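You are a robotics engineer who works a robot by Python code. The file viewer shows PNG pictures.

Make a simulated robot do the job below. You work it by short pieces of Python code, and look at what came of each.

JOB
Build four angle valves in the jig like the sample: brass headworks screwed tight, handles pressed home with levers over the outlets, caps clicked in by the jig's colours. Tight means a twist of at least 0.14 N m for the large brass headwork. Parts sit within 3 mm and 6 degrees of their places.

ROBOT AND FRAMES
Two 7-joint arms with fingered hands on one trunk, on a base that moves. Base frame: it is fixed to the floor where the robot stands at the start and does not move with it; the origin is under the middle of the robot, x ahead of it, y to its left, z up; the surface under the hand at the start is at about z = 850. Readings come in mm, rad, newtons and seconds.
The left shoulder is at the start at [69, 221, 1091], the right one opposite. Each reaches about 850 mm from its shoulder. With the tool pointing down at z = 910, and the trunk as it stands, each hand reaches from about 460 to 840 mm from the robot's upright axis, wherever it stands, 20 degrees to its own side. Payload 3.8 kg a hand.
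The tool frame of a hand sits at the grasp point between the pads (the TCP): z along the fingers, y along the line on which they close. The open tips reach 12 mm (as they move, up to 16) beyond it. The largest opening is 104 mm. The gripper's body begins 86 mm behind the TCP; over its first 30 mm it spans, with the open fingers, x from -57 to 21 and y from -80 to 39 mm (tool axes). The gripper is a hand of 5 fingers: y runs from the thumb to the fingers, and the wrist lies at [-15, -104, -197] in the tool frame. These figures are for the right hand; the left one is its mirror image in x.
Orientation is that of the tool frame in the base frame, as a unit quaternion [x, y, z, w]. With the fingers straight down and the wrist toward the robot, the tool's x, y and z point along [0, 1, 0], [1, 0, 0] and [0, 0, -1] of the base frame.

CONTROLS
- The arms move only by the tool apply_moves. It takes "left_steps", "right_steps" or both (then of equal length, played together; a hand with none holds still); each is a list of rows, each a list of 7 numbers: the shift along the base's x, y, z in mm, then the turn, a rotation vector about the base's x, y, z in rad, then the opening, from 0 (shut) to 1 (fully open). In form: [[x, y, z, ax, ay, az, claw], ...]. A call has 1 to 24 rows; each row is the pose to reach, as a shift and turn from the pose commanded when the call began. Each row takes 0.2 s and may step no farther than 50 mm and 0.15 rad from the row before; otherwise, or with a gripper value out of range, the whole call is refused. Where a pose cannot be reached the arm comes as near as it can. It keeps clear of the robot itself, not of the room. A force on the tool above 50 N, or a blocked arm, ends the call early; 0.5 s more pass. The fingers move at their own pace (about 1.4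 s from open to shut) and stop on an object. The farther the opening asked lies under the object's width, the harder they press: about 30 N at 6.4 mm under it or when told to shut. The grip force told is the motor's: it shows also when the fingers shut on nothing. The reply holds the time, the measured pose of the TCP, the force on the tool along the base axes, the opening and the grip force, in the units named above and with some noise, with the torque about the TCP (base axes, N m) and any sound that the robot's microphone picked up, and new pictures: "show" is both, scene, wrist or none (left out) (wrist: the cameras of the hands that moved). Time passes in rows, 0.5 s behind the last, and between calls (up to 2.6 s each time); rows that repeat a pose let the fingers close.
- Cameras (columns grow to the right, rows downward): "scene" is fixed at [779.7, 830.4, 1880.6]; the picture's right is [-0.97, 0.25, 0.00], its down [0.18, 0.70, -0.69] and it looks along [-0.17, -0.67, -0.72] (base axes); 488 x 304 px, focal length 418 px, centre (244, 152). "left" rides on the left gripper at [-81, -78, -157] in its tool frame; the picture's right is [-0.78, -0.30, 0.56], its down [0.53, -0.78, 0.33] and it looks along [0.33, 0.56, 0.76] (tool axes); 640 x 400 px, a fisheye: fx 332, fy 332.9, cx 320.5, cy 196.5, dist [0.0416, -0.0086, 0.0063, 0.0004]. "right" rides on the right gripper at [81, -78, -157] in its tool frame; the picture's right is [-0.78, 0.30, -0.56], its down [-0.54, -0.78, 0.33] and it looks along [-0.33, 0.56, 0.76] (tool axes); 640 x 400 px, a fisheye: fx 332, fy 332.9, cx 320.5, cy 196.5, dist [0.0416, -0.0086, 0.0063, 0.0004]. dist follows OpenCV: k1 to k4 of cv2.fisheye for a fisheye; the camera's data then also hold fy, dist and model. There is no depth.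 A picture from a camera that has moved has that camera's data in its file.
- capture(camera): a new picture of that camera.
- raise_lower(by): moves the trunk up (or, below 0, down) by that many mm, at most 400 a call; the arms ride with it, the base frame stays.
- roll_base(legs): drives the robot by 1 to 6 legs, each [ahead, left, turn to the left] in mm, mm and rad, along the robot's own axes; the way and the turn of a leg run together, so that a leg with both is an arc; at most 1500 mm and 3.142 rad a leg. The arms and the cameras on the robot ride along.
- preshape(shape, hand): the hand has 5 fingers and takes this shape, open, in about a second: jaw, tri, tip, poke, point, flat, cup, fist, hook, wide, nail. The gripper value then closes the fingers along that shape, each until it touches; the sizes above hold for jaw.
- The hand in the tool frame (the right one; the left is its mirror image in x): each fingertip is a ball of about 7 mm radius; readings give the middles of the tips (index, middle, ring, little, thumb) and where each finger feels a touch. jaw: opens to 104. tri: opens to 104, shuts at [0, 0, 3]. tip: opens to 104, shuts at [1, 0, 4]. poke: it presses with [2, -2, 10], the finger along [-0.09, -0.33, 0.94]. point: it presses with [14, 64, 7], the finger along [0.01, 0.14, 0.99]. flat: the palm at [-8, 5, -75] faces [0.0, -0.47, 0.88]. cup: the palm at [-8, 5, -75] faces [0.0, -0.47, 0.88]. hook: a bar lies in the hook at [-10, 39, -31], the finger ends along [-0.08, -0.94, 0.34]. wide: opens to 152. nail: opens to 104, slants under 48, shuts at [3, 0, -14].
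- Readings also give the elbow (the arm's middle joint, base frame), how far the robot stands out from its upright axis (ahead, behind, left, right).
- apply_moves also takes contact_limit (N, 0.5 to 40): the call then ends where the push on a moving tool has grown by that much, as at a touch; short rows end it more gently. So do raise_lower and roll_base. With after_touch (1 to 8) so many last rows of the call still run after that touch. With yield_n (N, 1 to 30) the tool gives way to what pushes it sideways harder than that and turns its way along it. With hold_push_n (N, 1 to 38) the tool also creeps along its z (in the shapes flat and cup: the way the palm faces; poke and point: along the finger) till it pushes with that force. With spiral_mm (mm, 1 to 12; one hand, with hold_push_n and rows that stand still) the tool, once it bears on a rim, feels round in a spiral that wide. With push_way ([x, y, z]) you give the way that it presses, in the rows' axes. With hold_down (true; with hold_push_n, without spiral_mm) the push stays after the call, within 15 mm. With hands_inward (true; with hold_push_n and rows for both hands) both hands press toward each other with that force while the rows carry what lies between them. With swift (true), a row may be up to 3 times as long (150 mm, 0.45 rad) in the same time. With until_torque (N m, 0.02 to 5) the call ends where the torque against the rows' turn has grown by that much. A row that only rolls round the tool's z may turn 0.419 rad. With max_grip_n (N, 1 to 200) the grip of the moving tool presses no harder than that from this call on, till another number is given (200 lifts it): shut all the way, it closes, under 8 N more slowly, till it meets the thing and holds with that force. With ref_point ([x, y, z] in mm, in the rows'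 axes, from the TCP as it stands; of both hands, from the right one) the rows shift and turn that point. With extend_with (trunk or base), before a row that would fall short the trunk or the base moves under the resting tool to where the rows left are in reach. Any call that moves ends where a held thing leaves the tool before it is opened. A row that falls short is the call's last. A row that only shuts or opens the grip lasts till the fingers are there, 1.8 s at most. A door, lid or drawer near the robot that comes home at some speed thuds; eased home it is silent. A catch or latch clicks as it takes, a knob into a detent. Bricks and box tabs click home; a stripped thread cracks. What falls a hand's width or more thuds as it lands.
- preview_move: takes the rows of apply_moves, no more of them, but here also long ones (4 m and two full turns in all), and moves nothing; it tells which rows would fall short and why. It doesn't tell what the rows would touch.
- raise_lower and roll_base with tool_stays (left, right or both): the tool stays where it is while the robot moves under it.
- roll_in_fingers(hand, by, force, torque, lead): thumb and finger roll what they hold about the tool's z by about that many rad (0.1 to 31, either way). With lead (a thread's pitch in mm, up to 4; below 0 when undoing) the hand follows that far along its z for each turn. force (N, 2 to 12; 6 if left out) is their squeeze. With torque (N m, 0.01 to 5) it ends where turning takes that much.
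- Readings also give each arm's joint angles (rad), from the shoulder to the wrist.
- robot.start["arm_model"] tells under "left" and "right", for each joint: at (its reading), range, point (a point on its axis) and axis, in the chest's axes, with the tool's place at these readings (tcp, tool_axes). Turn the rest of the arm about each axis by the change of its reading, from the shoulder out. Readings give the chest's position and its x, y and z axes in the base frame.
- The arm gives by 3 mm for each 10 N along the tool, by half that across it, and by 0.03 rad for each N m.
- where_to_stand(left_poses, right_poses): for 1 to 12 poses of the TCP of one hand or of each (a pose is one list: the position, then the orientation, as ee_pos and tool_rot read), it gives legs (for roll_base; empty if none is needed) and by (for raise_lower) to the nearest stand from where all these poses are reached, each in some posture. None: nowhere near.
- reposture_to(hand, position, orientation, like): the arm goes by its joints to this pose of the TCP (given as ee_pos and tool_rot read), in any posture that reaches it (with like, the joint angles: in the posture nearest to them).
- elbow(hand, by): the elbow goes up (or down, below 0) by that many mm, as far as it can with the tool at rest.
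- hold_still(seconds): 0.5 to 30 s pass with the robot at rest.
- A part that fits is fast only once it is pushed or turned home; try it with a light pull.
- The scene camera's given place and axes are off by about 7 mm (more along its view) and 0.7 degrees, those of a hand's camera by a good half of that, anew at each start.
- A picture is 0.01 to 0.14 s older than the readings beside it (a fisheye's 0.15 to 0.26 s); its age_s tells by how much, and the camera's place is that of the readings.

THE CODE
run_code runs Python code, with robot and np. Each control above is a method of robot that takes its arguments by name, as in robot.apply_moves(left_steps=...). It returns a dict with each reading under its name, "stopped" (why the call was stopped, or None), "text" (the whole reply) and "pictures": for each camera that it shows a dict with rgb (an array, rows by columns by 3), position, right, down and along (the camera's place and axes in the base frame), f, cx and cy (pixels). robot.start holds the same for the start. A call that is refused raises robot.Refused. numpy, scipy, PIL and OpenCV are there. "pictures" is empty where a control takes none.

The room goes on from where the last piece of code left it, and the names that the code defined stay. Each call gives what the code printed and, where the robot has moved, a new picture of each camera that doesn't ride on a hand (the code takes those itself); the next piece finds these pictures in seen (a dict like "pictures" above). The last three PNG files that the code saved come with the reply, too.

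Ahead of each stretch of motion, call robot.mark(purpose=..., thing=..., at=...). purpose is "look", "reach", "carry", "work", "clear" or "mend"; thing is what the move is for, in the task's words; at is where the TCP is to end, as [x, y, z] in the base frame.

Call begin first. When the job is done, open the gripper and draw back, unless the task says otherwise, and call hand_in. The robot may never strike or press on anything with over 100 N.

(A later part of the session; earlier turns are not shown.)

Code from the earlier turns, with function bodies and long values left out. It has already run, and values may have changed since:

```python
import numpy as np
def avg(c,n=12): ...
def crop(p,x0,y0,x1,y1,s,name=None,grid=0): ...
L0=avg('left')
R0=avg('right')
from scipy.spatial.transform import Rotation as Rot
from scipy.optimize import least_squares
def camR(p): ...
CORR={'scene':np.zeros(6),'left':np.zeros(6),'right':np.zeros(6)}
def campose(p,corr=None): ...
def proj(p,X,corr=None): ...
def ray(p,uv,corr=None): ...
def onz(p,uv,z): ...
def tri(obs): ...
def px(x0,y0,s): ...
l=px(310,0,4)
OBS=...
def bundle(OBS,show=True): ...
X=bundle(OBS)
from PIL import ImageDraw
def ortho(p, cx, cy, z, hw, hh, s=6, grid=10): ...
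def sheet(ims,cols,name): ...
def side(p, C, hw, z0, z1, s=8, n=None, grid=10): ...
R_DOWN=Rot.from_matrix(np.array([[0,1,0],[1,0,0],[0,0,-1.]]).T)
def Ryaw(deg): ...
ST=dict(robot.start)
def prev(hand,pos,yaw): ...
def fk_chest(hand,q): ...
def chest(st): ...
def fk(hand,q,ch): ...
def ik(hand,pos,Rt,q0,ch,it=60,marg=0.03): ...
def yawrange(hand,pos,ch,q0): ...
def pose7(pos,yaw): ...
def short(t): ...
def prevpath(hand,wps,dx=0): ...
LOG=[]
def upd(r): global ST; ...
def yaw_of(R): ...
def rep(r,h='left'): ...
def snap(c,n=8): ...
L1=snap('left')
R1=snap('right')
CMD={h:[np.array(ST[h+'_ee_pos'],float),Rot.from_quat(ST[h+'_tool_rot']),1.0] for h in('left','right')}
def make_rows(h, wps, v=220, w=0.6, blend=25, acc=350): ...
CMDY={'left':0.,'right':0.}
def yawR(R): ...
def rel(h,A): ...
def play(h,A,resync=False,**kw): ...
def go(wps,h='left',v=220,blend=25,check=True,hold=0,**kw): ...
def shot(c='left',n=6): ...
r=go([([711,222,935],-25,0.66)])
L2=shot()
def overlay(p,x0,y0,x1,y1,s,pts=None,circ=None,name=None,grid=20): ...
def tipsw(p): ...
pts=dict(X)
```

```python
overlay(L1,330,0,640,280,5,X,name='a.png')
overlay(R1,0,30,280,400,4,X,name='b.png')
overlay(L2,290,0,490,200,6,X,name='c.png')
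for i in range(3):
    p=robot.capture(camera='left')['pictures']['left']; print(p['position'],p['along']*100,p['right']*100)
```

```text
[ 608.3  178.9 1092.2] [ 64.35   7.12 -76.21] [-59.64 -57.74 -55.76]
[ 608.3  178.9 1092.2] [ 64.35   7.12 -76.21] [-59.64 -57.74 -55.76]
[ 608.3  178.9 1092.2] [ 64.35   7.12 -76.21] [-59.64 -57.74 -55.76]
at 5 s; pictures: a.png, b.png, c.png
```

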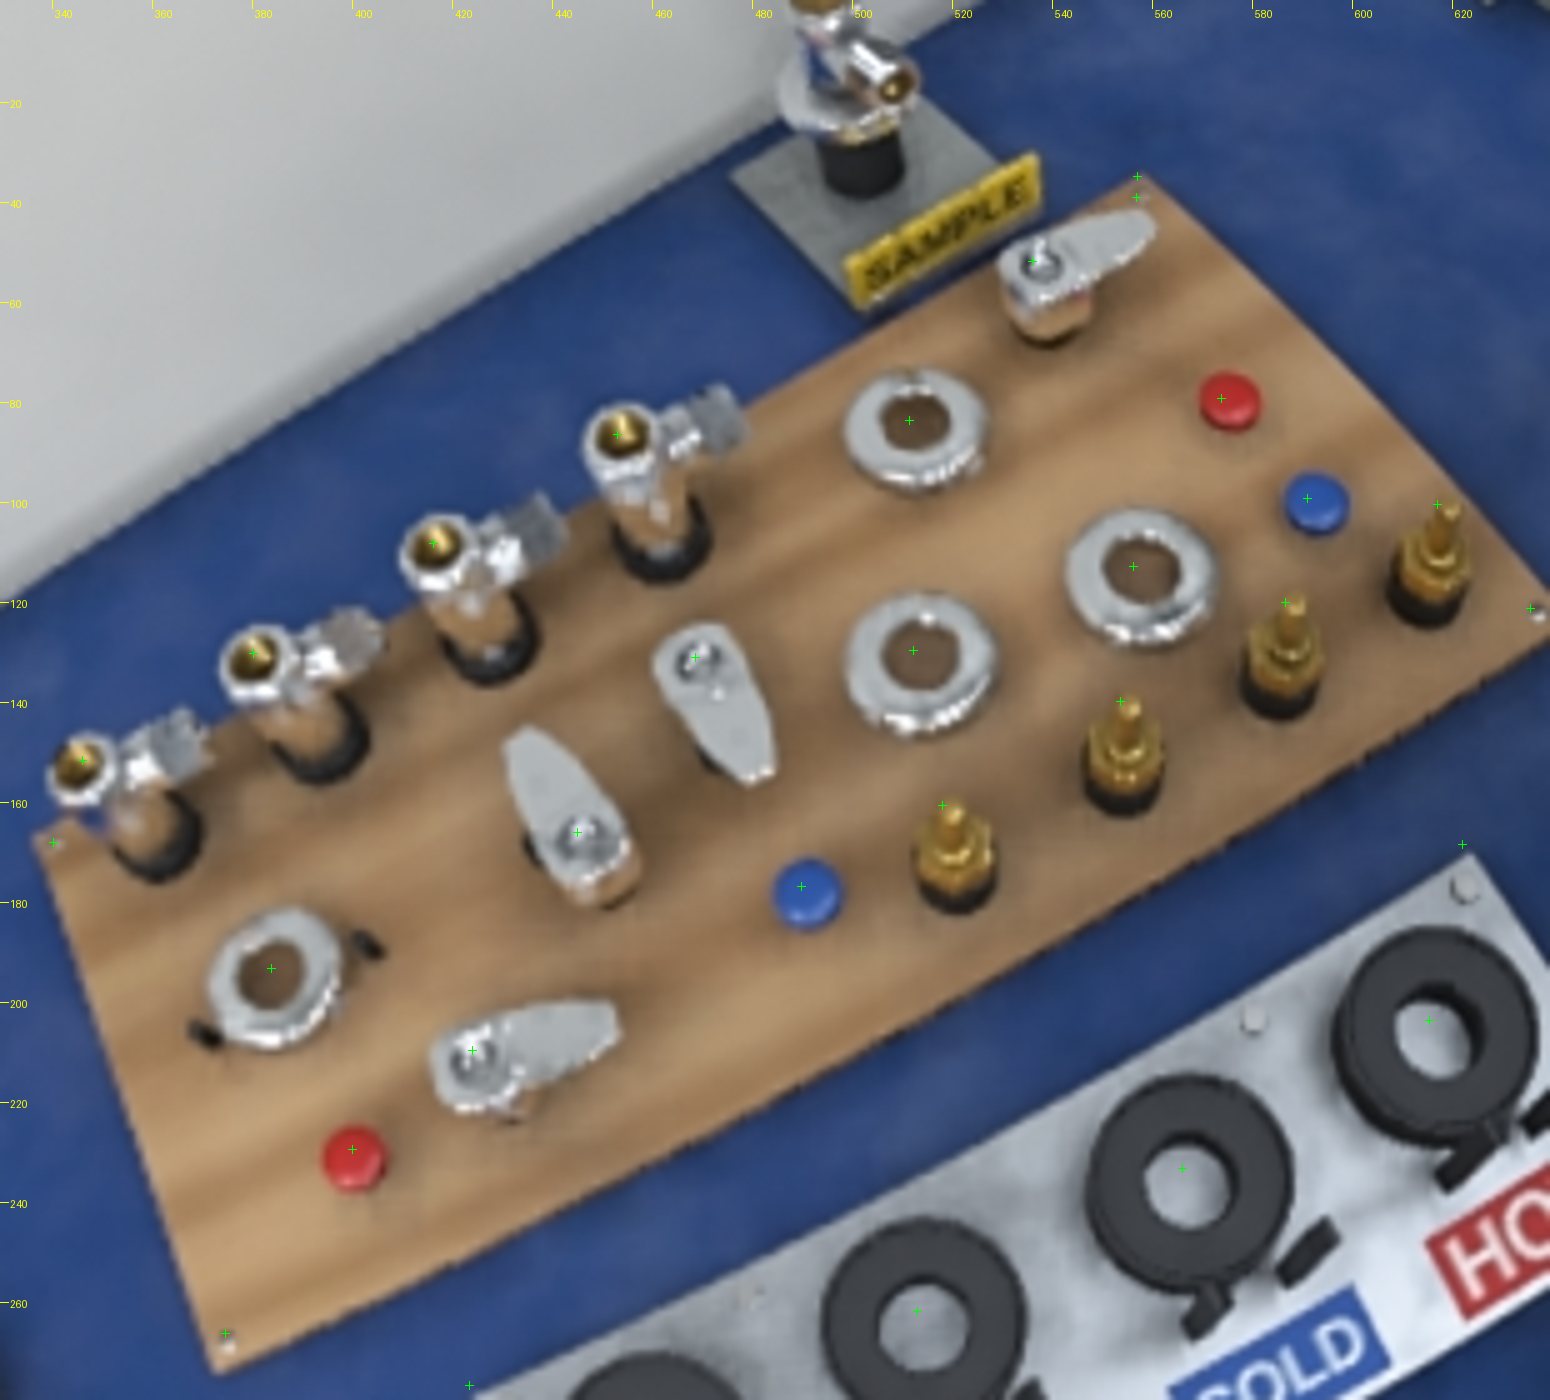

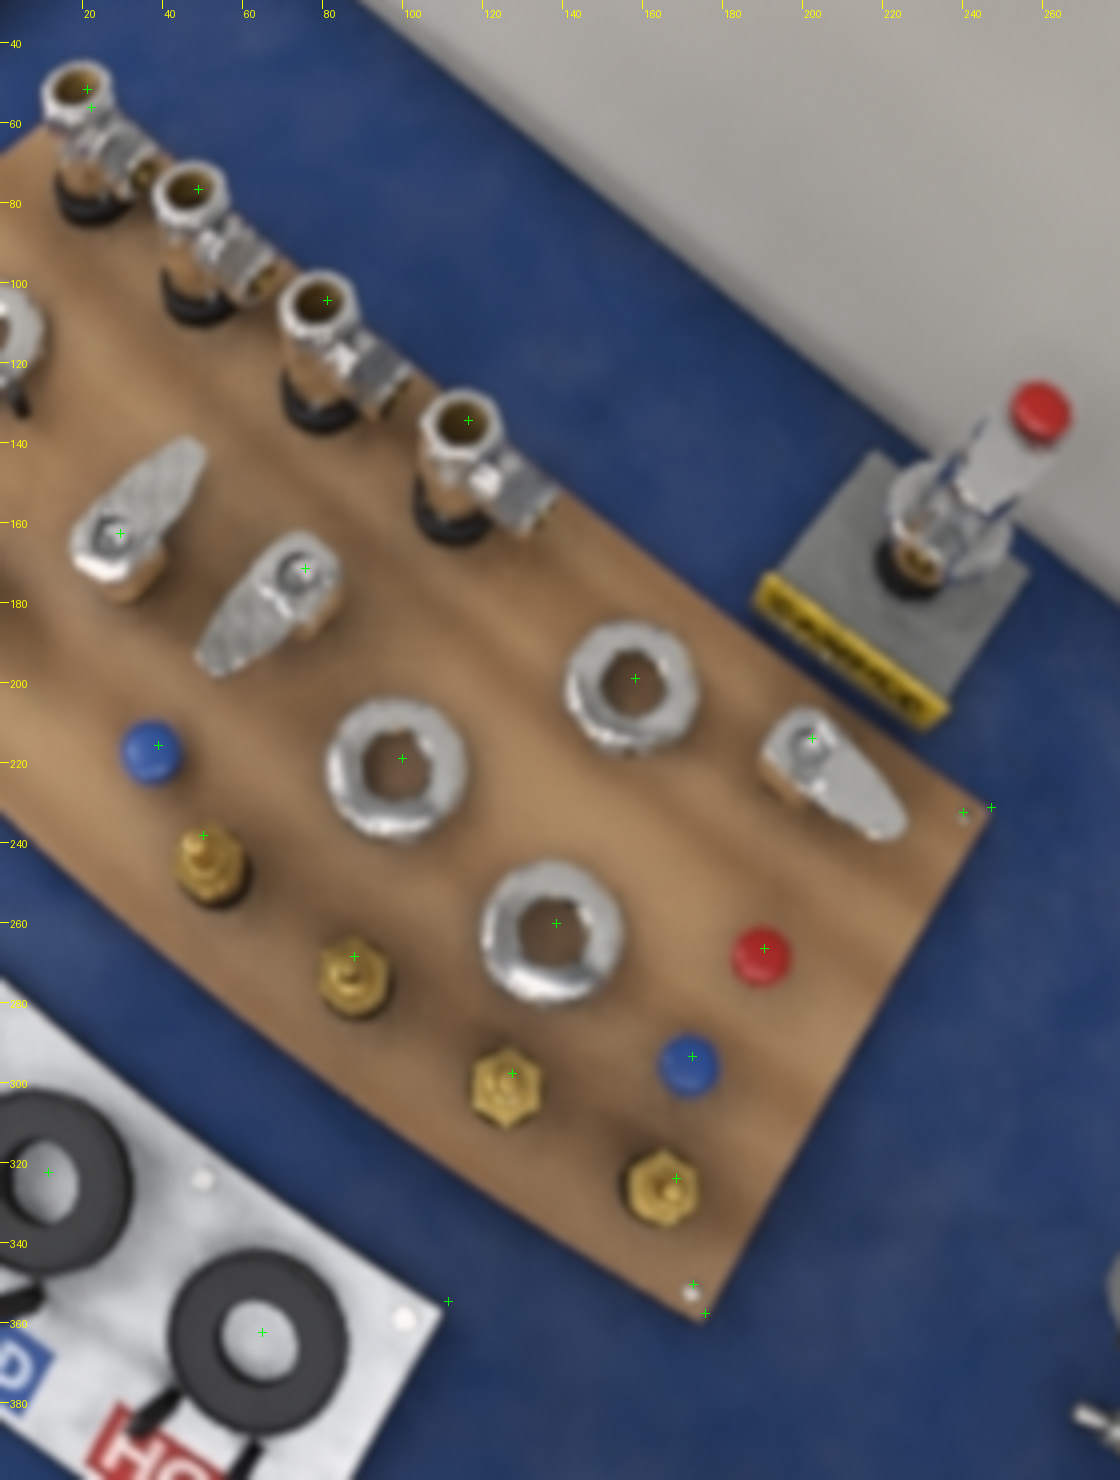

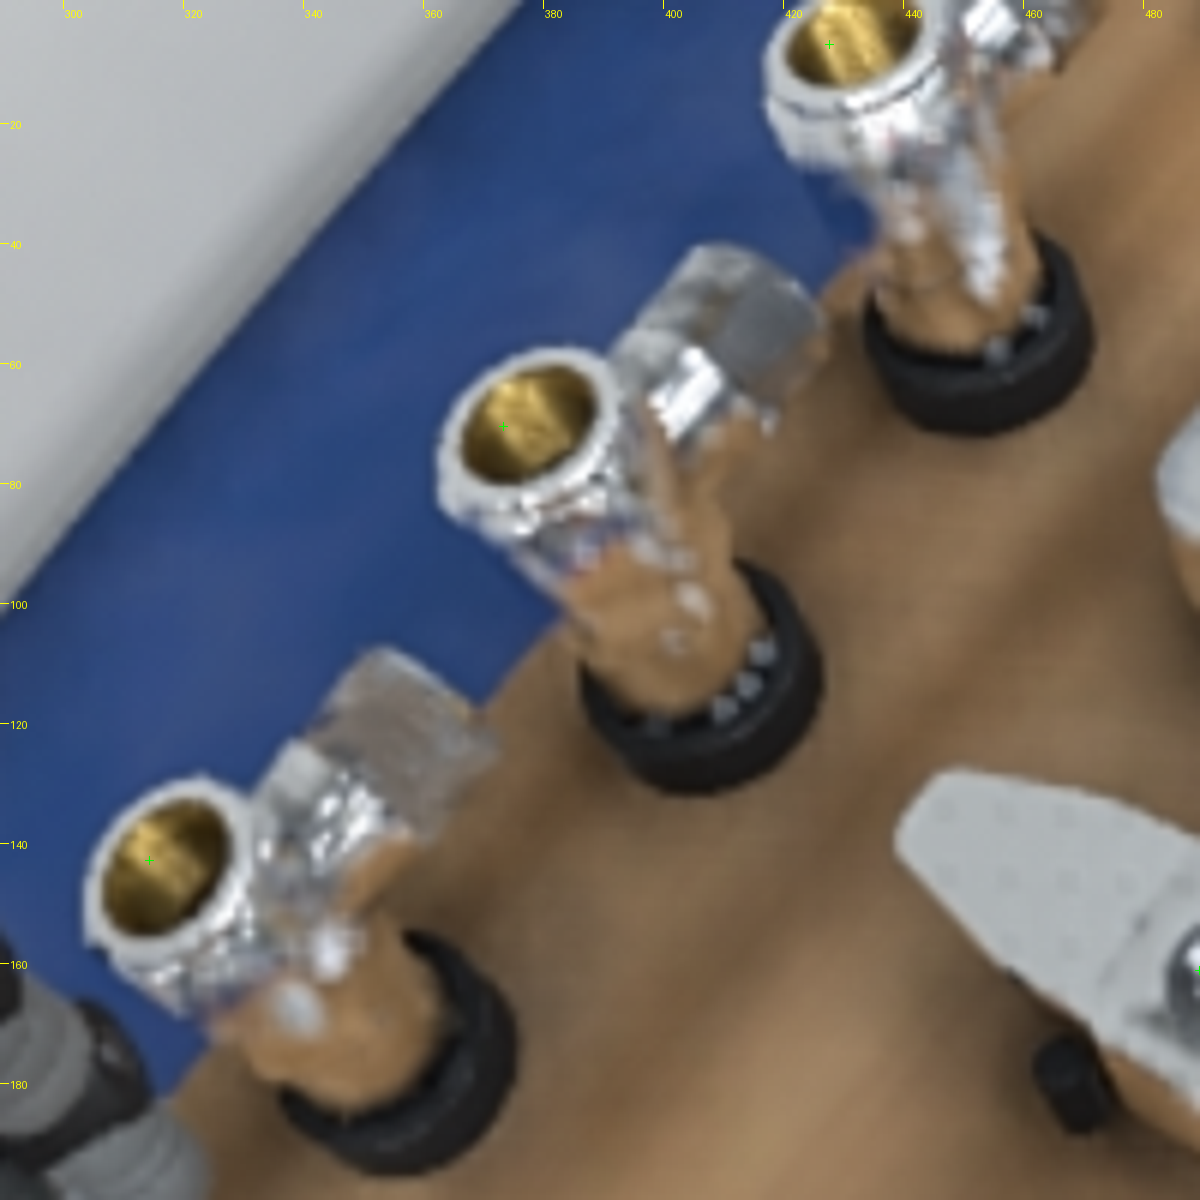

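```python
a1=px(330,0,5); b1=px(0,30,4); a2=px(230,150,6); b2=px(400,0,5); c2=px(290,0,6)
def add(p,f,d):
    for n,uv in d.items(): OBS.setdefault(n,[]).append((p,f(*uv)))
add(L1,a1,dict(capR1=(1230,400),capB1=(1316,502),capB2=(807,893),capR2=(354,1158),bc1=(1143,171),bs2=(1538,613),bs3=(227,1345),jc1=(1470,850),bore1=(622,437),bore2=(436,546),bore3=(255,657),bore4=(79,765),hw1=(1448,511),hw2=(1296,607),hw3=(1130,707),hw4=(953,810),ros1=(1143,570),ros2=(916,422),ros3=(921,655),ros4=(271,975),hd1=(1040,263),hd2=(699,661),hd3=(581,837),hd4=(472,1058),nest1=(1441,1028),nest2=(1191,1178),nest3=(923,1317)))
add(R1,b1,dict(capR1=(761,957),capB1=(689,1065),capB2=(151,752),bc1=(992,813),bc2=(703,1324),bs1=(963,818),bs2=(691,1293),jc1=(443,1312),bore1=(461,423),bore2=(318,304),bore3=(190,192),bore4=(76,90),hw1=(672,1191),hw2=(507,1084),hw3=(348,970),hw4=(197,849),ros1=(553,932),ros2=(633,683),ros3=(396,765),hd1=(808,746),hd2=(298,573),hd3=(110,537),nest1=(258,1343)))
add(L2,a2,dict(capR2=(1294,1193),ros4=(862,779),bore4=(178,415)))
add(L2,b2,dict(capB2=(945,745),ros3=(857,257),hd2=(514,385),hd3=(480,817),hd4=(488,1435)))
add(L2,c2,dict(bore2=(529,423),bore3=(166,868)))
TIPOBS=[(L2,0,a2(508,274)),(L2,4,a2(700,1025))]
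for p in (L0,R0): p['ep']=0
EP=np.zeros(6)
def campose(p,corr=None,own=None,ep=None):
    c=CORR[p['cam']] if corr is None else corr
    R=p.get('_R')
    if R is None: R=p['_R']=camR(p)
    t=np.array(p['position'])+R@c[:3]; R=R@Rot.from_rotvec(c[3:]).as_matrix()
    o=p.get('own') if own is None else own
    if o is not None: t=t+o[:3]; R=Rot.from_rotvec(o[3:]).as_matrix()@R
    if p.get('ep',1)==0:
        e=EP if ep is None else ep; Q=Rot.from_rotvec(e[3:]).as_matrix(); c0=np.array([0,0,900.]); t=Q@(t-c0)+c0+e[:3]; R=Q@R
    return t,R
def projtr(p,t,R,X):
    q=(np.asarray(X,float)-t)@R
    if 'dist' in p:
        r=np.hypot(q[...,0],q[...,1]); th=np.arctan2(r,q[...,2]); k=p['dist']
        td=th*(1+k[0]*th**2+k[1]*th**4+k[2]*th**6+k[3]*th**8)
        return np.stack([p['f']*td*q[...,0]/r+p['cx'],p['fy']*td*q[...,1]/r+p['cy']],-1)
    return np.stack([p['f']*q[...,0]/q[...,2]+p['cx'],p['f']*q[...,1]/q[...,2]+p['cy']],-1)
PRIOR={}
def bundle(show=True):
    global EP,X
    names=[n for n in OBS if len(OBS[n])>=2 or n in PRIOR]; cams=['scene','left','right']
    pics=[]
    for n in names:
        for p,uv in OBS[n]:
            if not any(p is q for q in pics): pics.append(p)
    X0=np.array([X[n] if n in X else tri(OBS[n]) for n in names])
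    sig={'scene':np.array([4,4,7,.007,.007,.007]),'left':np.array([2.3,2.3,3.5,.004,.004,.004]),'right':np.array([2.3,2.3,3.5,.004,.004,.004])}
    se=np.array([3,3,1.5,.002,.003,.004]); so=np.array([.4,.4,.4,.0015,.0015,.0015]); npar=24+6*len(pics)
    per=[([i for i,n in enumerate(names) for q,uv in OBS[n] if q is p],np.array([uv for n in names for q,uv in OBS[n] if q is p])) for p in pics]
    def f(x):
        C={c:x[6*i:6*i+6]*sig[c] for i,c in enumerate(cams)}; e=x[18:24]*se; XX=x[npar:].reshape(-1,3); res=[x[:npar]]
        for k,p in enumerate(pics):
            t,R=campose(p,C[p['cam']],x[24+6*k:30+6*k]*so,e)
            res.append(((projtr(p,t,R,XX[per[k][0]])-per[k][1])/0.4).ravel())
        for p,i,uv in TIPOBS:
            t,R=campose(p,C[p['cam']],np.zeros(6),e); res.append((projtr(p,t,R,tipsw(p)[i])-uv)/1.0)
        for n,(v,sg) in PRIOR.items(): res.append((XX[names.index(n)]-v)/sg)
        return np.concatenate(res)
    o=least_squares(f,np.concatenate([np.zeros(npar),X0.ravel()]),loss='soft_l1',f_scale=2)
    for i,c in enumerate(cams): CORR[c]=o.x[6*i:6*i+6]*sig[c]
    EP=o.x[18:24]*se
    for k,p in enumerate(pics): p['own']=o.x[24+6*k:30+6*k]*so
    X.update(dict(zip(names,o.x[npar:].reshape(-1,3))))
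    print({c:(CORR[c][:3],CORR[c][3:]*57.3) for c in cams},'EP',EP[:3],EP[3:]*57.3)
    if show:
        for n in names: print(n,X[n],np.array([np.linalg.norm(proj(p,X[n])-uv) for p,uv in OBS[n]]).round(1))
        for p in pics: print(p['cam'],p['own'][:3],p['own'][3:]*57.3)
        for p,i,uv in TIPOBS: print('tip',proj(p,tipsw(p)[i])-uv)
bundle()
```

```text
{'scene': (array([ 2.14,  0.31, -0.07]), array([-0.01,  0.17, -0.5 ])), 'left': (array([ 0.42,  1.39, -6.64]), array([ 0.03,  0.35, -0.06])), 'right': (array([-0.69, -0.48,  2.9 ]), array([ 0.1, -0.2,  0.2]))} EP [-4.65 -0.6   0.12] [ 0.05 -0.25  0.04]
capR1 [ 681.45 -169.    864.84] [0.3 0.2 0.2 0.1 0.1]
capB1 [ 633.31 -163.6   864.53] [0.1 0.2 0.  0.1 0.1]
capB2 [624.78  57.27 864.94] [0.1 0.2 0.3 0.4 0.1 0.4]
capR2 [632.04 226.9  863.45] [0.2 0.  0.2 0.1]
bc1 [ 784.16 -226.77  855.59] [0.1 0.4 0.4 0.6 0.2]
bc2 [ 552.69 -208.5   854.89] [0.1 0.2 0.1 0.1]
bs1 [ 774.38 -216.37  857.79] [0.1 0.3 0.1 0.1]
bs2 [ 560.78 -199.82  857.21] [0.6 0.4 0.2 0.1 0.2]
bs3 [600.59 295.9  855.63] [0.1 0.4 0.3]
bs4 [815.   280.24 857.7 ] [0.2 0.2]
jc1 [ 515.79 -125.16  856.28] [0.2 0.1 0.3 0.3 0.1]
jc2 [ 397.59 -116.02  856.7 ] [0.1 0.3 0.3]
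jc3 [424.72 237.1  855.18] [0.2 0.1]
jc4 [544.74 228.21 853.63] [0.2 0.1]
bore1 [768.31  21.55 922.96] [0.1 0.3 0.2 0.3 0.3]
bore2 [774.41  93.38 923.21] [0.5 0.4 0.3 0.2 0.2 0.2]
bore3 [780.43 165.57 923.02] [0.1 0.2 0.3 0.1 0.2 0.1]
bore4 [786.43 237.84 922.52] [0.3 0.4 0.1 0.3 0.2 0.1]
hw1 [ 588.67 -172.05  904.98] [0.1 0.4 0.4 0.3 0.2]
hw2 [ 593.3  -110.12  904.67] [0.3 0.1 0.1 0.1 0. ]
hw3 [598.51 -48.6  904.51] [0.3 0.3 0.2 0.1 0.4]
hw4 [603.82  13.59 903.91] [0.1 0.6 0.3 0.3 0.6]
nest1 [477.71 -75.05 871.57] [0.5 0.4 0.3 0.3 0.3]
nest2 [484.67  10.94 870.75] [0.2 0.3 0.1 0.1]
nest3 [492.39  97.17 869.84] [0.2 0.5 0.6]
nest4 [498.44 183.42 869.23] [0.1 0. ]
ros1 [650.07 -98.63 865.08] [0.2 0.2 0.2 0.3 0.2]
ros2 [745.54 -76.64 865.72] [0.1 0.1 0.2 0.3 0.3]
ros3 [670.52 -19.99 865.34] [0.2 0.2 0.1 0.3 0.2 0.2]
ros4 [705.86 223.3  866.81] [0.3 0.1 0.2 0.2 0.1]
hd1 [ 752.84 -144.98  890.9 ] [0.2 0.5 0.9 0.  0.3]
hd2 [701.51  44.39 889.02] [0.8 0.5 0.5 0.2 0.2 0.2]
hd3 [671.95 108.76 889.38] [0.4 0.2 0.2 0.1 0.3 0.1]
hd4 [627.44 173.64 889.08] [0.1 0.6 0.8 0.7 0.4]
scene [-0.02  0.01 -0.  ] [0.01 0.02 0.01]
left [-0.04  0.03  0.01] [-0.   -0.   -0.01]
right [-0.02 -0.04 -0.01] [ 0.03 -0.02  0.02]
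left [-0.05 -0.01 -0.04] [-0.01  0.03 -0.02]
right [ 0.05  0.06 -0.03] [ 0.01  0.02 -0.02]
left [ 0.09 -0.04  0.07] [-0.03 -0.01  0.01]
tip [-0.13  0.07]
tip [0.42 0.65]
at 5 s; pictures: none, as the robot has not moved
```

```python
def line(h,target,step=2.0,g=None,R=None,hold=0):
    p0,r0,g0=CMD[h]; target=np.array(target,float); n=max(1,int(np.ceil(np.linalg.norm(target-p0)/step)))
    return [(p0+(target-p0)*k/n,r0 if R is None else R,g0 if g is None else g) for k in range(1,n+1)]+[(target,r0 if R is None else R,g0 if g is None else g)]*hold
c=X['ros4']
robot.mark(purpose='reach',thing='rosette for the left valve',at=[c[0],c[1],868])
r=go([([c[0],c[1],900],-40,0.6),([c[0],c[1],874],-40,0.6)],v=120,blend=12)
L3=shot(); overlay(L3,220,130,460,370,5,{**X,**{'t%d'%i:t for i,t in enumerate(tipsw(L3))}},name='a.png')
r=play('left',line('left',[c[0],c[1],862],1.5),contact_limit=2)
print(r['left_fingertips'])
```

```text
t 6.6 stop None | pos [708.4, 222.1, 877.9] yaw -39.9 tilt [ 0.19 -0.42] F [0.6, 0.4, 4.7] T [-0.09, -0.22, 0.05] w 63.1 gf 0.0
    left_touch : [None, [9.1, 36.5, 10.3], None, None, None]
    left joints allow a turn about the tool's z of : [1.222, -2.967]
t 7.6 stop stopped in row 3 (left hand): the force on the tool changed by as much as was asked; the commanded pose now lies on the row's line, as far along as the tool got | pos [709.5, 221.8, 877.6] yaw -39.8 tilt [ 0.14 -0.57] F [-0.7, 0.0, 0.8] T [-0.04, 0.02, -0.01] w 64.3 gf 0.0
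    left_touch : [None, [7.8, 35.5, 10.3], None, None, None]
    left joints allow a turn about the tool's z of : [1.222, -2.967]
    stopped in row 3 (left hand) : the force on the tool changed by as much as was asked; the commanded pose now lies on the row's line, as far along as the tool got
[[-7.4, 37.5, 3.7], [7.7, 40.3, 4.9], [25.5, -7.7, -55.0], [35.8, -8.0, -61.9], [0.1, -39.5, 3.8]]
at 8 s; pictures: scene, a.png
```

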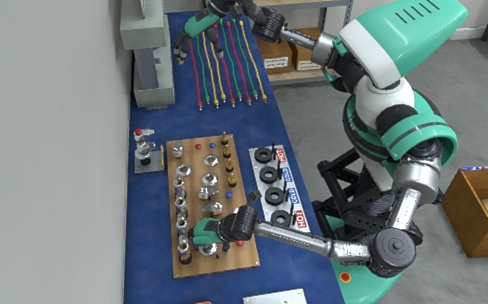

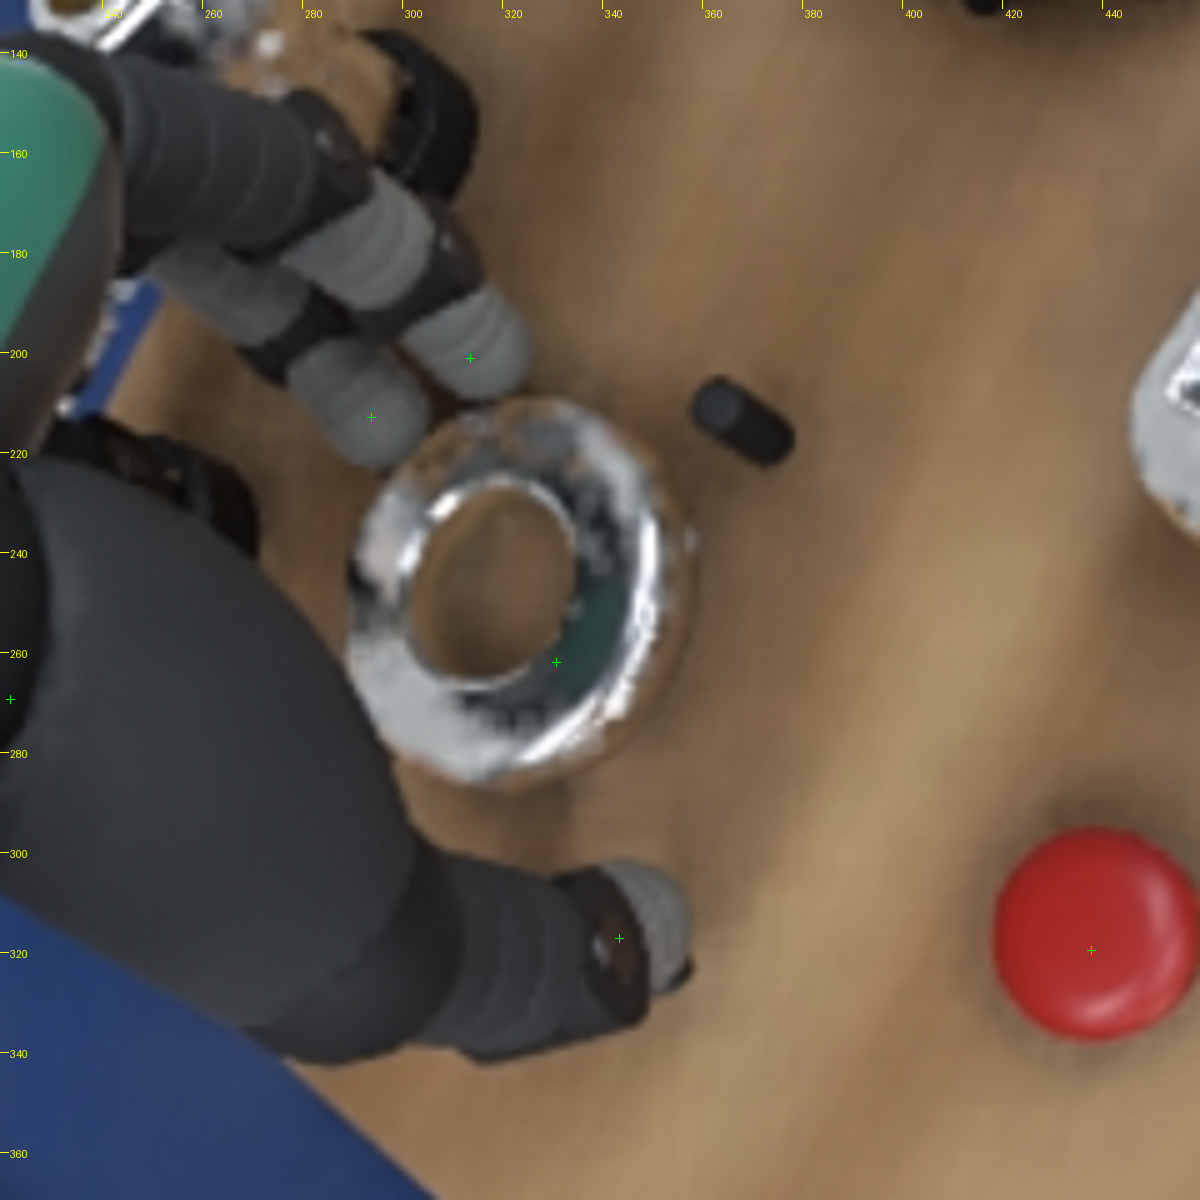

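```python
L4=shot(); 
cc=onz(L4,(220+490/5,130+580/5),866); print(cc, onz(L3,(220+492/5-.5,130+582/5-.5),866))
overlay(L4,220,130,460,370,5,{**X,**{'t%d'%i:t for i,t in enumerate(tipsw(L4))}},name='a.png')
sheet([ortho(p,706,223,864,50,50,6) for p in (L0,L1,L2,L3,L4,R0)],3,'b.png')
print(tipsw(L3),tipsw(L4))
print('pin1',tri([(L2,a2(1072,592)),(L3,(220+715/5-.5,130+403/5-.5)),(L1,a1(362,940))]))
print('pin2',tri([(L0,l(174,688)),(L1,a1(198,1030)),(R0,r_(64,282) if 0 else px(0,0,4)(64,282))]))
```

```text
[721.12 219.23 866.  ] [720.66 217.73 866.  ]
[[732.41 192.32 874.5 ]
 [743.82 204.55 874.85]
 [718.68 246.99 932.76]
 [725.04 255.13 939.62]
 [678.19 247.51 873.81]] [[733.56 192.06 874.25]
 [745.39 201.85 872.98]
 [719.79 246.86 932.38]
 [726.14 255.02 939.21]
 [679.24 247.14 873.48]]
pin1 [693.94 187.97 876.33]
pin2 [701.3  255.01 870.41]
at 8 s; pictures: a.png, b.png
```

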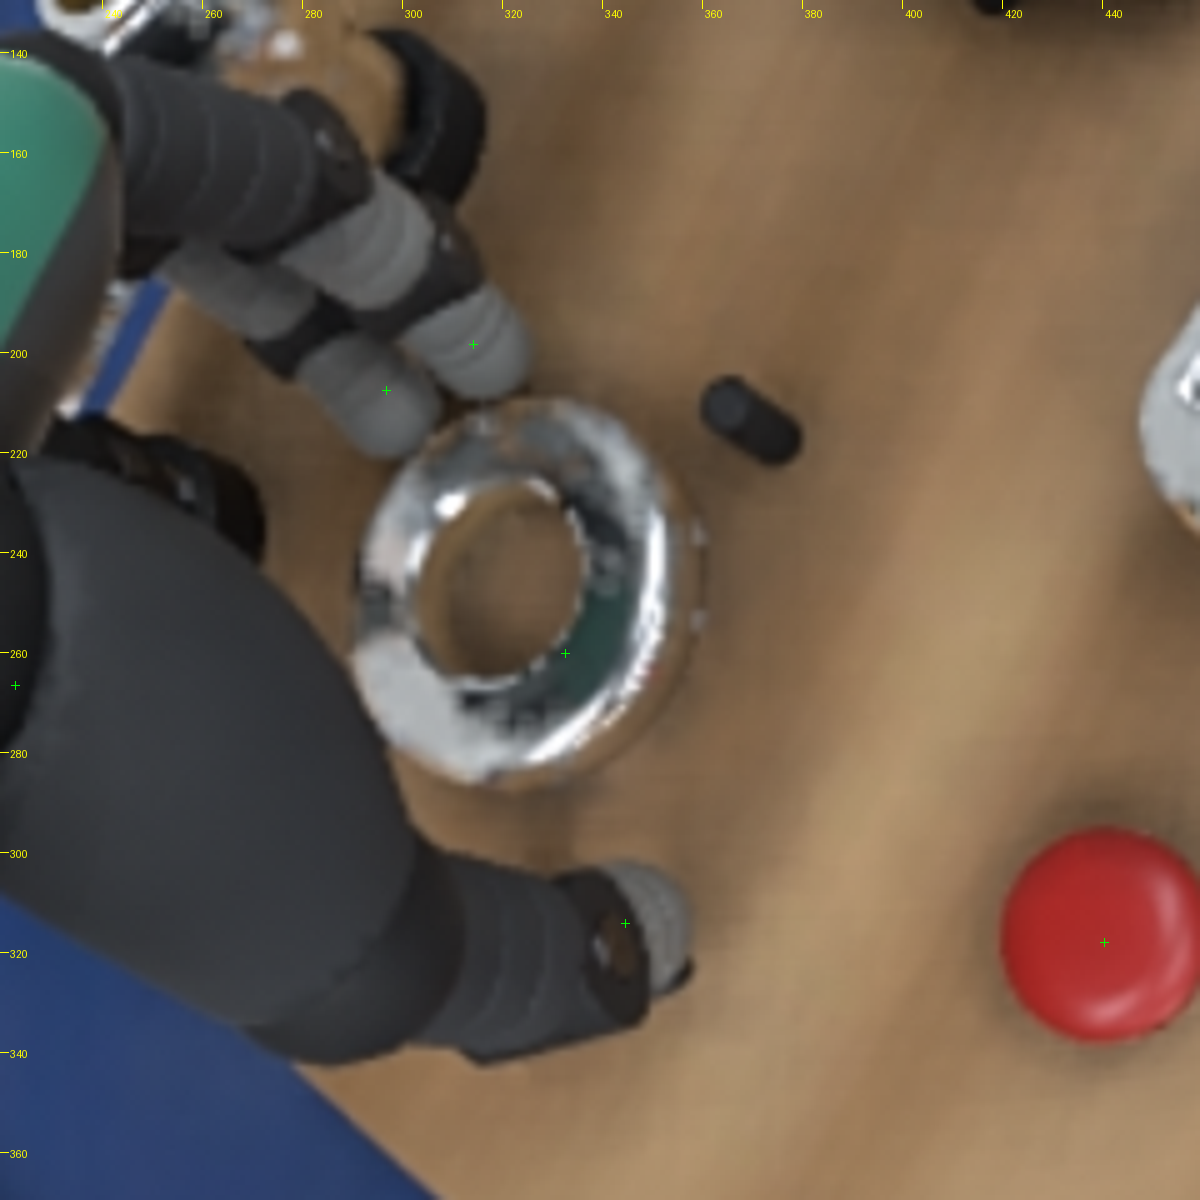

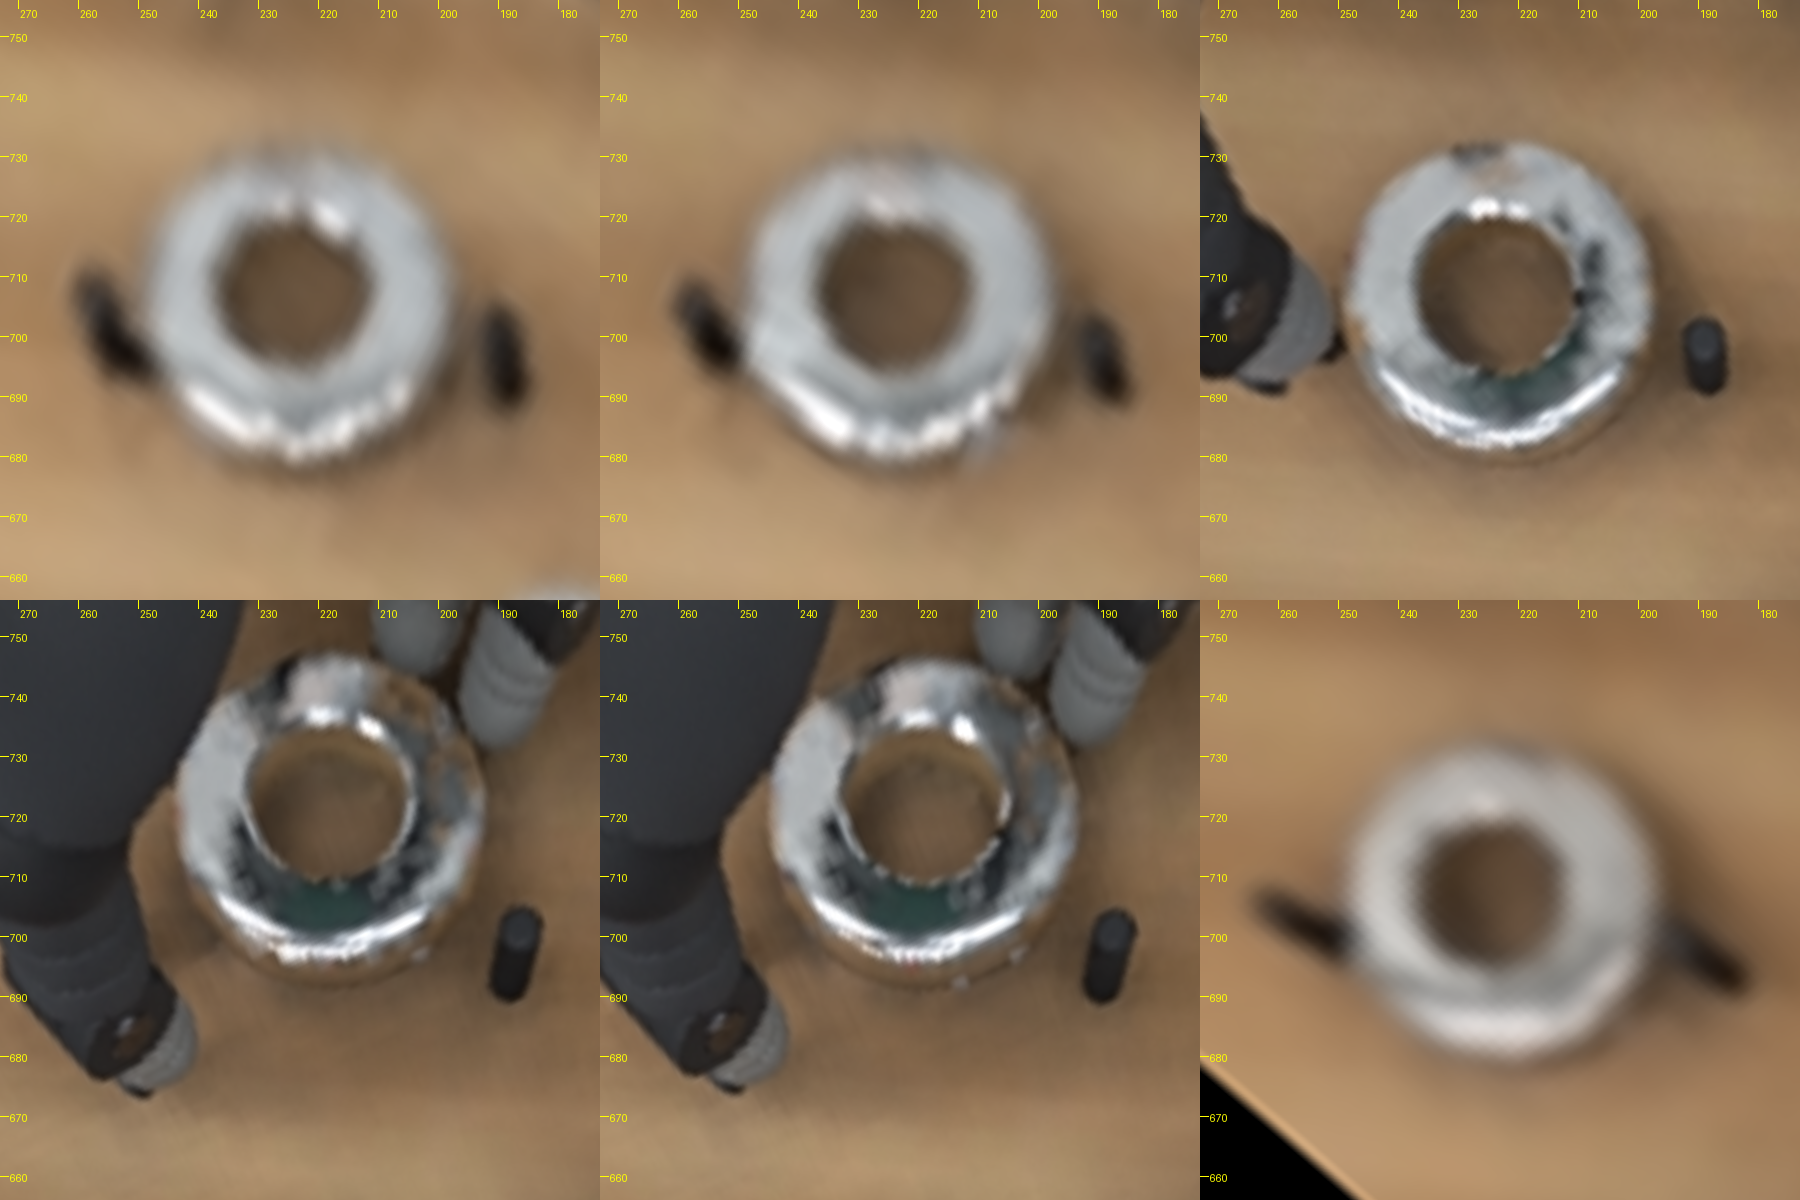

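```python
for t in LOG:
    print('\n'.join(l for l in t.split('\n') if l.startswith(('time','left_ee','left_joint','left_elbow','chest','robot x','trunk','left_tool','right_ee','left_finger'))));print()
print(CMD)
print(robot.preview_move(left_steps=[[0,0,0,0,0,0,0.6]])['text'])
```

```text
time: 5.2
left_ee_pos: [712.3, 221.0, 934.6]
left_tool_rot: [0.843, 0.538, -0.001, -0.001]
left_fingertips: [[-7.8, 42.8, 4.5], [8.9, 42.1, 4.0], [25.5, -7.7, -55.0], [35.8, -8.0, -61.9], [-0.2, -42.0, 3.3]]
left_joint angles: [1.621, 0.932, -1.246, 1.569, 1.358, -1.136, 0.192]
left_elbow: [341.6, 439.1, 1069.4]
right_ee_pos: [643.4, -191.4, 1198.2]
trunk travel left (down, up): [-175.0, 281.0]
robot x, y, heading: [81.5, 0.7, 0.002]
chest position: [109.8, -0.8, 1099.1]
chest axes: [[0.9787, 0.0, -0.2053], [0.0, 1.0, 0.0], [0.2053, 0.0, 0.9787]]

time: 6.6
left_ee_pos: [708.4, 222.1, 877.9]
left_tool_rot: [0.906, 0.423, 0.0, 0.004]
left_fingertips: [[-7.4, 37.5, 3.7], [9.3, 38.4, 3.3], [25.5, -7.7, -55.0], [35.8, -8.0, -61.9], [0.1, -39.5, 3.8]]
left_joint angles: [1.487, 0.932, -1.218, 1.491, 1.518, -1.03, -0.208]
left_elbow: [337.9, 440.5, 1047.2]
right_ee_pos: [643.1, -191.5, 1198.1]
trunk travel left (down, up): [-175.0, 281.0]
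robot x, y, heading: [81.5, 0.7, 0.002]
chest position: [109.5, -0.8, 1099.2]
chest axes: [[0.9788, 0.0001, -0.2049], [-0.0001, 1.0, 0.0001], [0.2049, -0.0001, 0.9788]]

time: 7.6
left_ee_pos: [709.5, 221.8, 877.6]
left_tool_rot: [0.906, 0.424, -0.001, 0.005]
left_fingertips: [[-7.4, 37.5, 3.7], [7.7, 40.3, 4.9], [25.5, -7.7, -55.0], [35.8, -8.0, -61.9], [0.1, -39.5, 3.8]]
left_joint angles: [1.485, 0.934, -1.215, 1.491, 1.52, -1.033, -0.208]
left_elbow: [338.3, 437.7, 1043.6]
right_ee_pos: [643.2, -192.4, 1198.1]
trunk travel left (down, up): [-175.0, 281.0]
robot x, y, heading: [81.5, 0.7, 0.002]
chest position: [109.2, -0.5, 1099.1]
chest axes: [[0.9786, -0.0002, -0.206], [0.0002, 1.0, 0.0001], [0.206, -0.0001, 0.9786]]

{'left': [array([709.5, 221.8, 877.6]), Rotation.from_matrix(array([[ 0.64,  0.77,  0.  ],
                            [ 0.77, -0.64,  0.  ],
                            [ 0.  ,  0.  , -1.  ]])), np.float64(0.6)], 'right': [array([ 642.2, -191.1, 1199.9]), Rotation.from_matrix(array([[ 0.,  1.,  0.],
                            [ 1.,  0.,  0.],
                            [ 0.,  0., -1.]])), 1.0]}
every row is in reach
left fingertips at the last pose, as now bent (base frame): [[732.0, 192.0, 873.0], [744.0, 203.0, 872.0], [719.0, 247.0, 932.0], [725.0, 256.0, 939.0], [678.0, 248.0, 874.0]]
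at 8 s; pictures: scene
```

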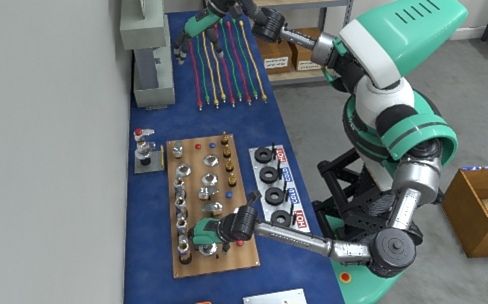

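```python
c=np.array([720.7,219.2,866])
robot.mark(purpose='mend',thing='rosette for the left valve',at=[c[0],c[1],895])
r=go([([709.5,221.8,896],-40,0.6),([c[0],c[1],896],-85,0.62)],v=120,blend=8,hold=1)
L5=shot(); sheet([ortho(L5,715,220,864,55,55,8)],1,'b.png'); crop(L5,0,0,640,400,2,'a.png'); print(CMD['left'][0]-r['left_ee_pos'])
```

```text
t 9.9 stop None | pos [719.4, 220.4, 896.0] yaw -85.1 tilt [-0.11 -0.  ] F [0.5, 0.2, 0.3] T [0.0, -0.01, -0.01] w 64.8 gf 0.0
    left joints allow a turn about the tool's z of : [0.349, -3.491]
[ 1.3 -1.2  0. ]
at 10 s; pictures: scene, b.png, a.png
```

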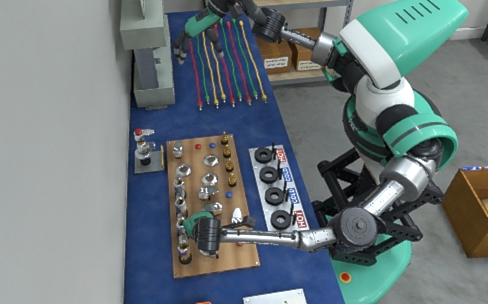

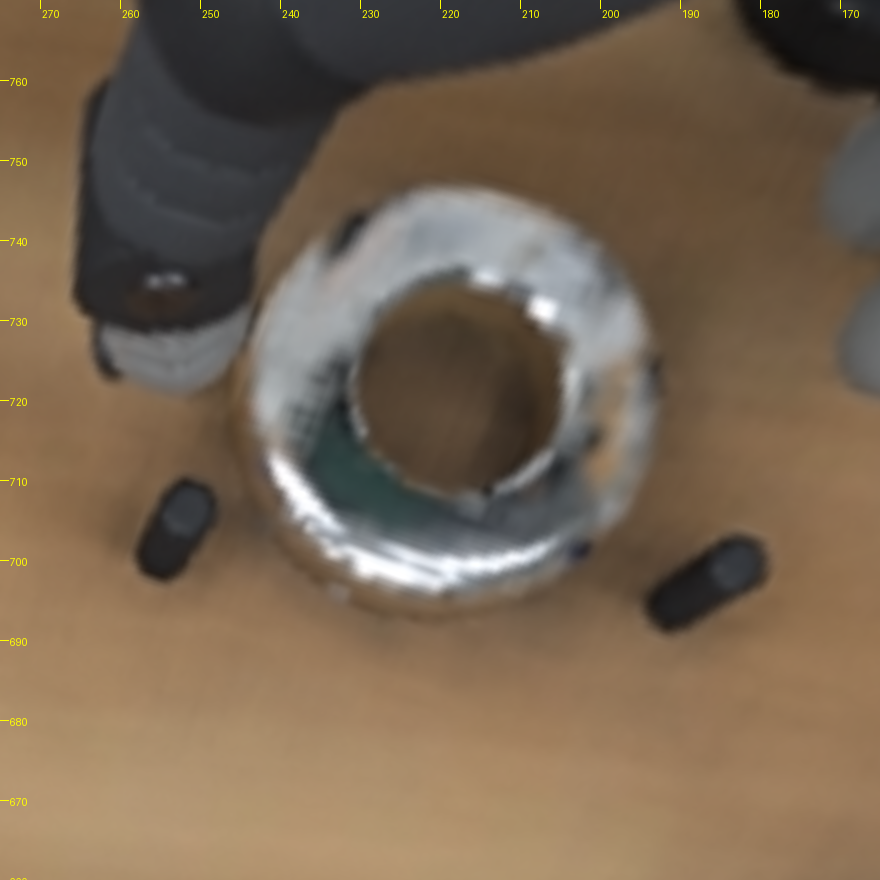

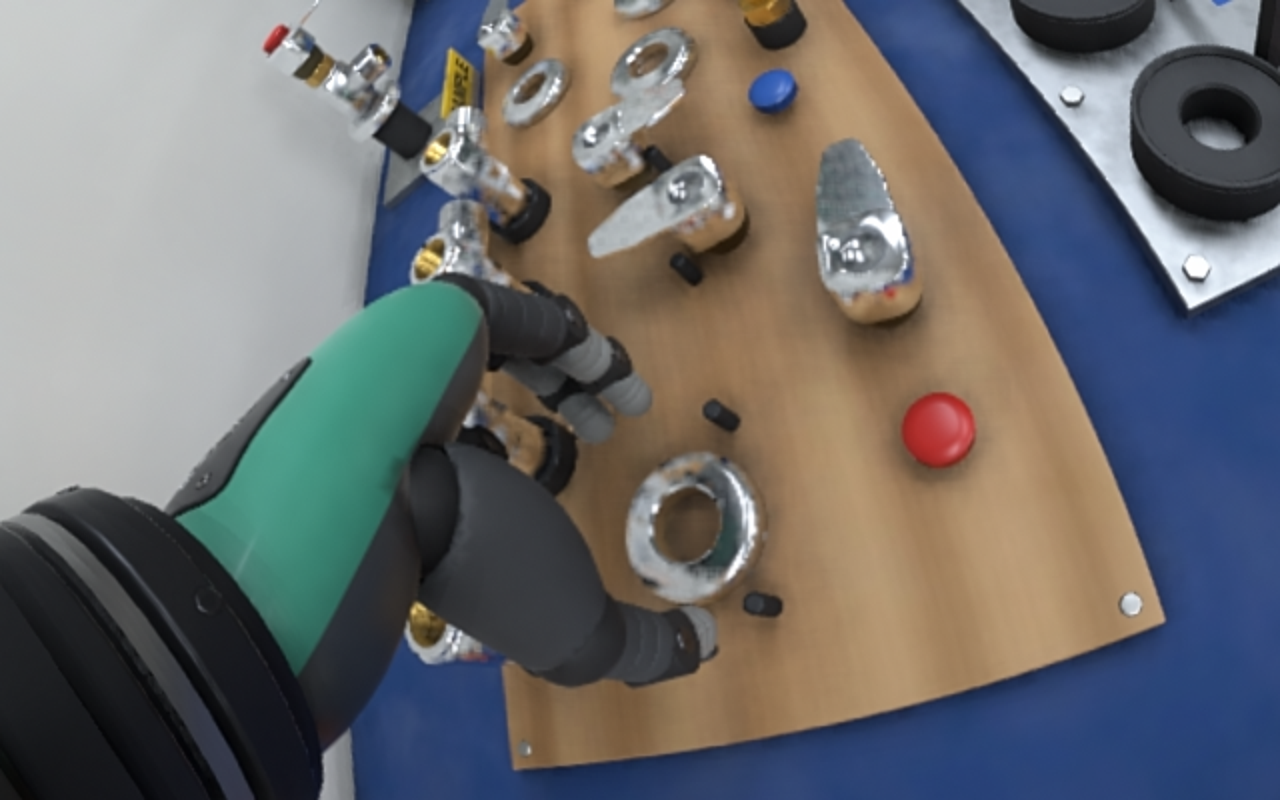

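```python
def sync(h='left'): CMD[h][0]=np.array(ST[h+'_ee_pos'],float)
sync()
robot.mark(purpose='reach',thing='rosette for the left valve',at=[720.5,218.5,868])
A=line('left',[720.5,218.5,886],5); 
A+=[(np.array([720.5,218.5,z]),CMD['left'][1],0.62) for z in (881,876,872,870,868.5,867,865.5,864,862.5)]
r=play('left',A,contact_limit=2)
print(r['left_fingertips'])
L6=shot(); sheet([ortho(L6,715,220,864,55,55,8)],1,'b.png'); crop(L5,110,0,310,130,7,'a.png',10)
```

```text
t 12.2 stop stopped in row 9 (left hand): the force on the tool changed by as much as was asked; the commanded pose now lies on the row's line, as far along as the tool got | pos [721.0, 218.2, 870.7] yaw -85.1 tilt [-0.11 -0.  ] F [-0.2, 1.0, 1.2] T [-0.02, -0.01, -0.04] w 65.0 gf 0.0
    left_touch : [None, [11.9, 39.1, 12.5], None, None, None]
    left joints allow a turn about the tool's z of : [0.349, -3.491]
    stopped in row 9 (left hand) : the force on the tool changed by as much as was asked; the commanded pose now lies on the row's line, as far along as the tool got
[[-8.4, 38.4, 3.6], [9.3, 39.4, 3.6], [25.5, -7.7, -55.0], [37.0, -7.9, -61.4], [0.0, -39.9, 3.0]]
at 12 s; pictures: scene, b.png, a.png
```

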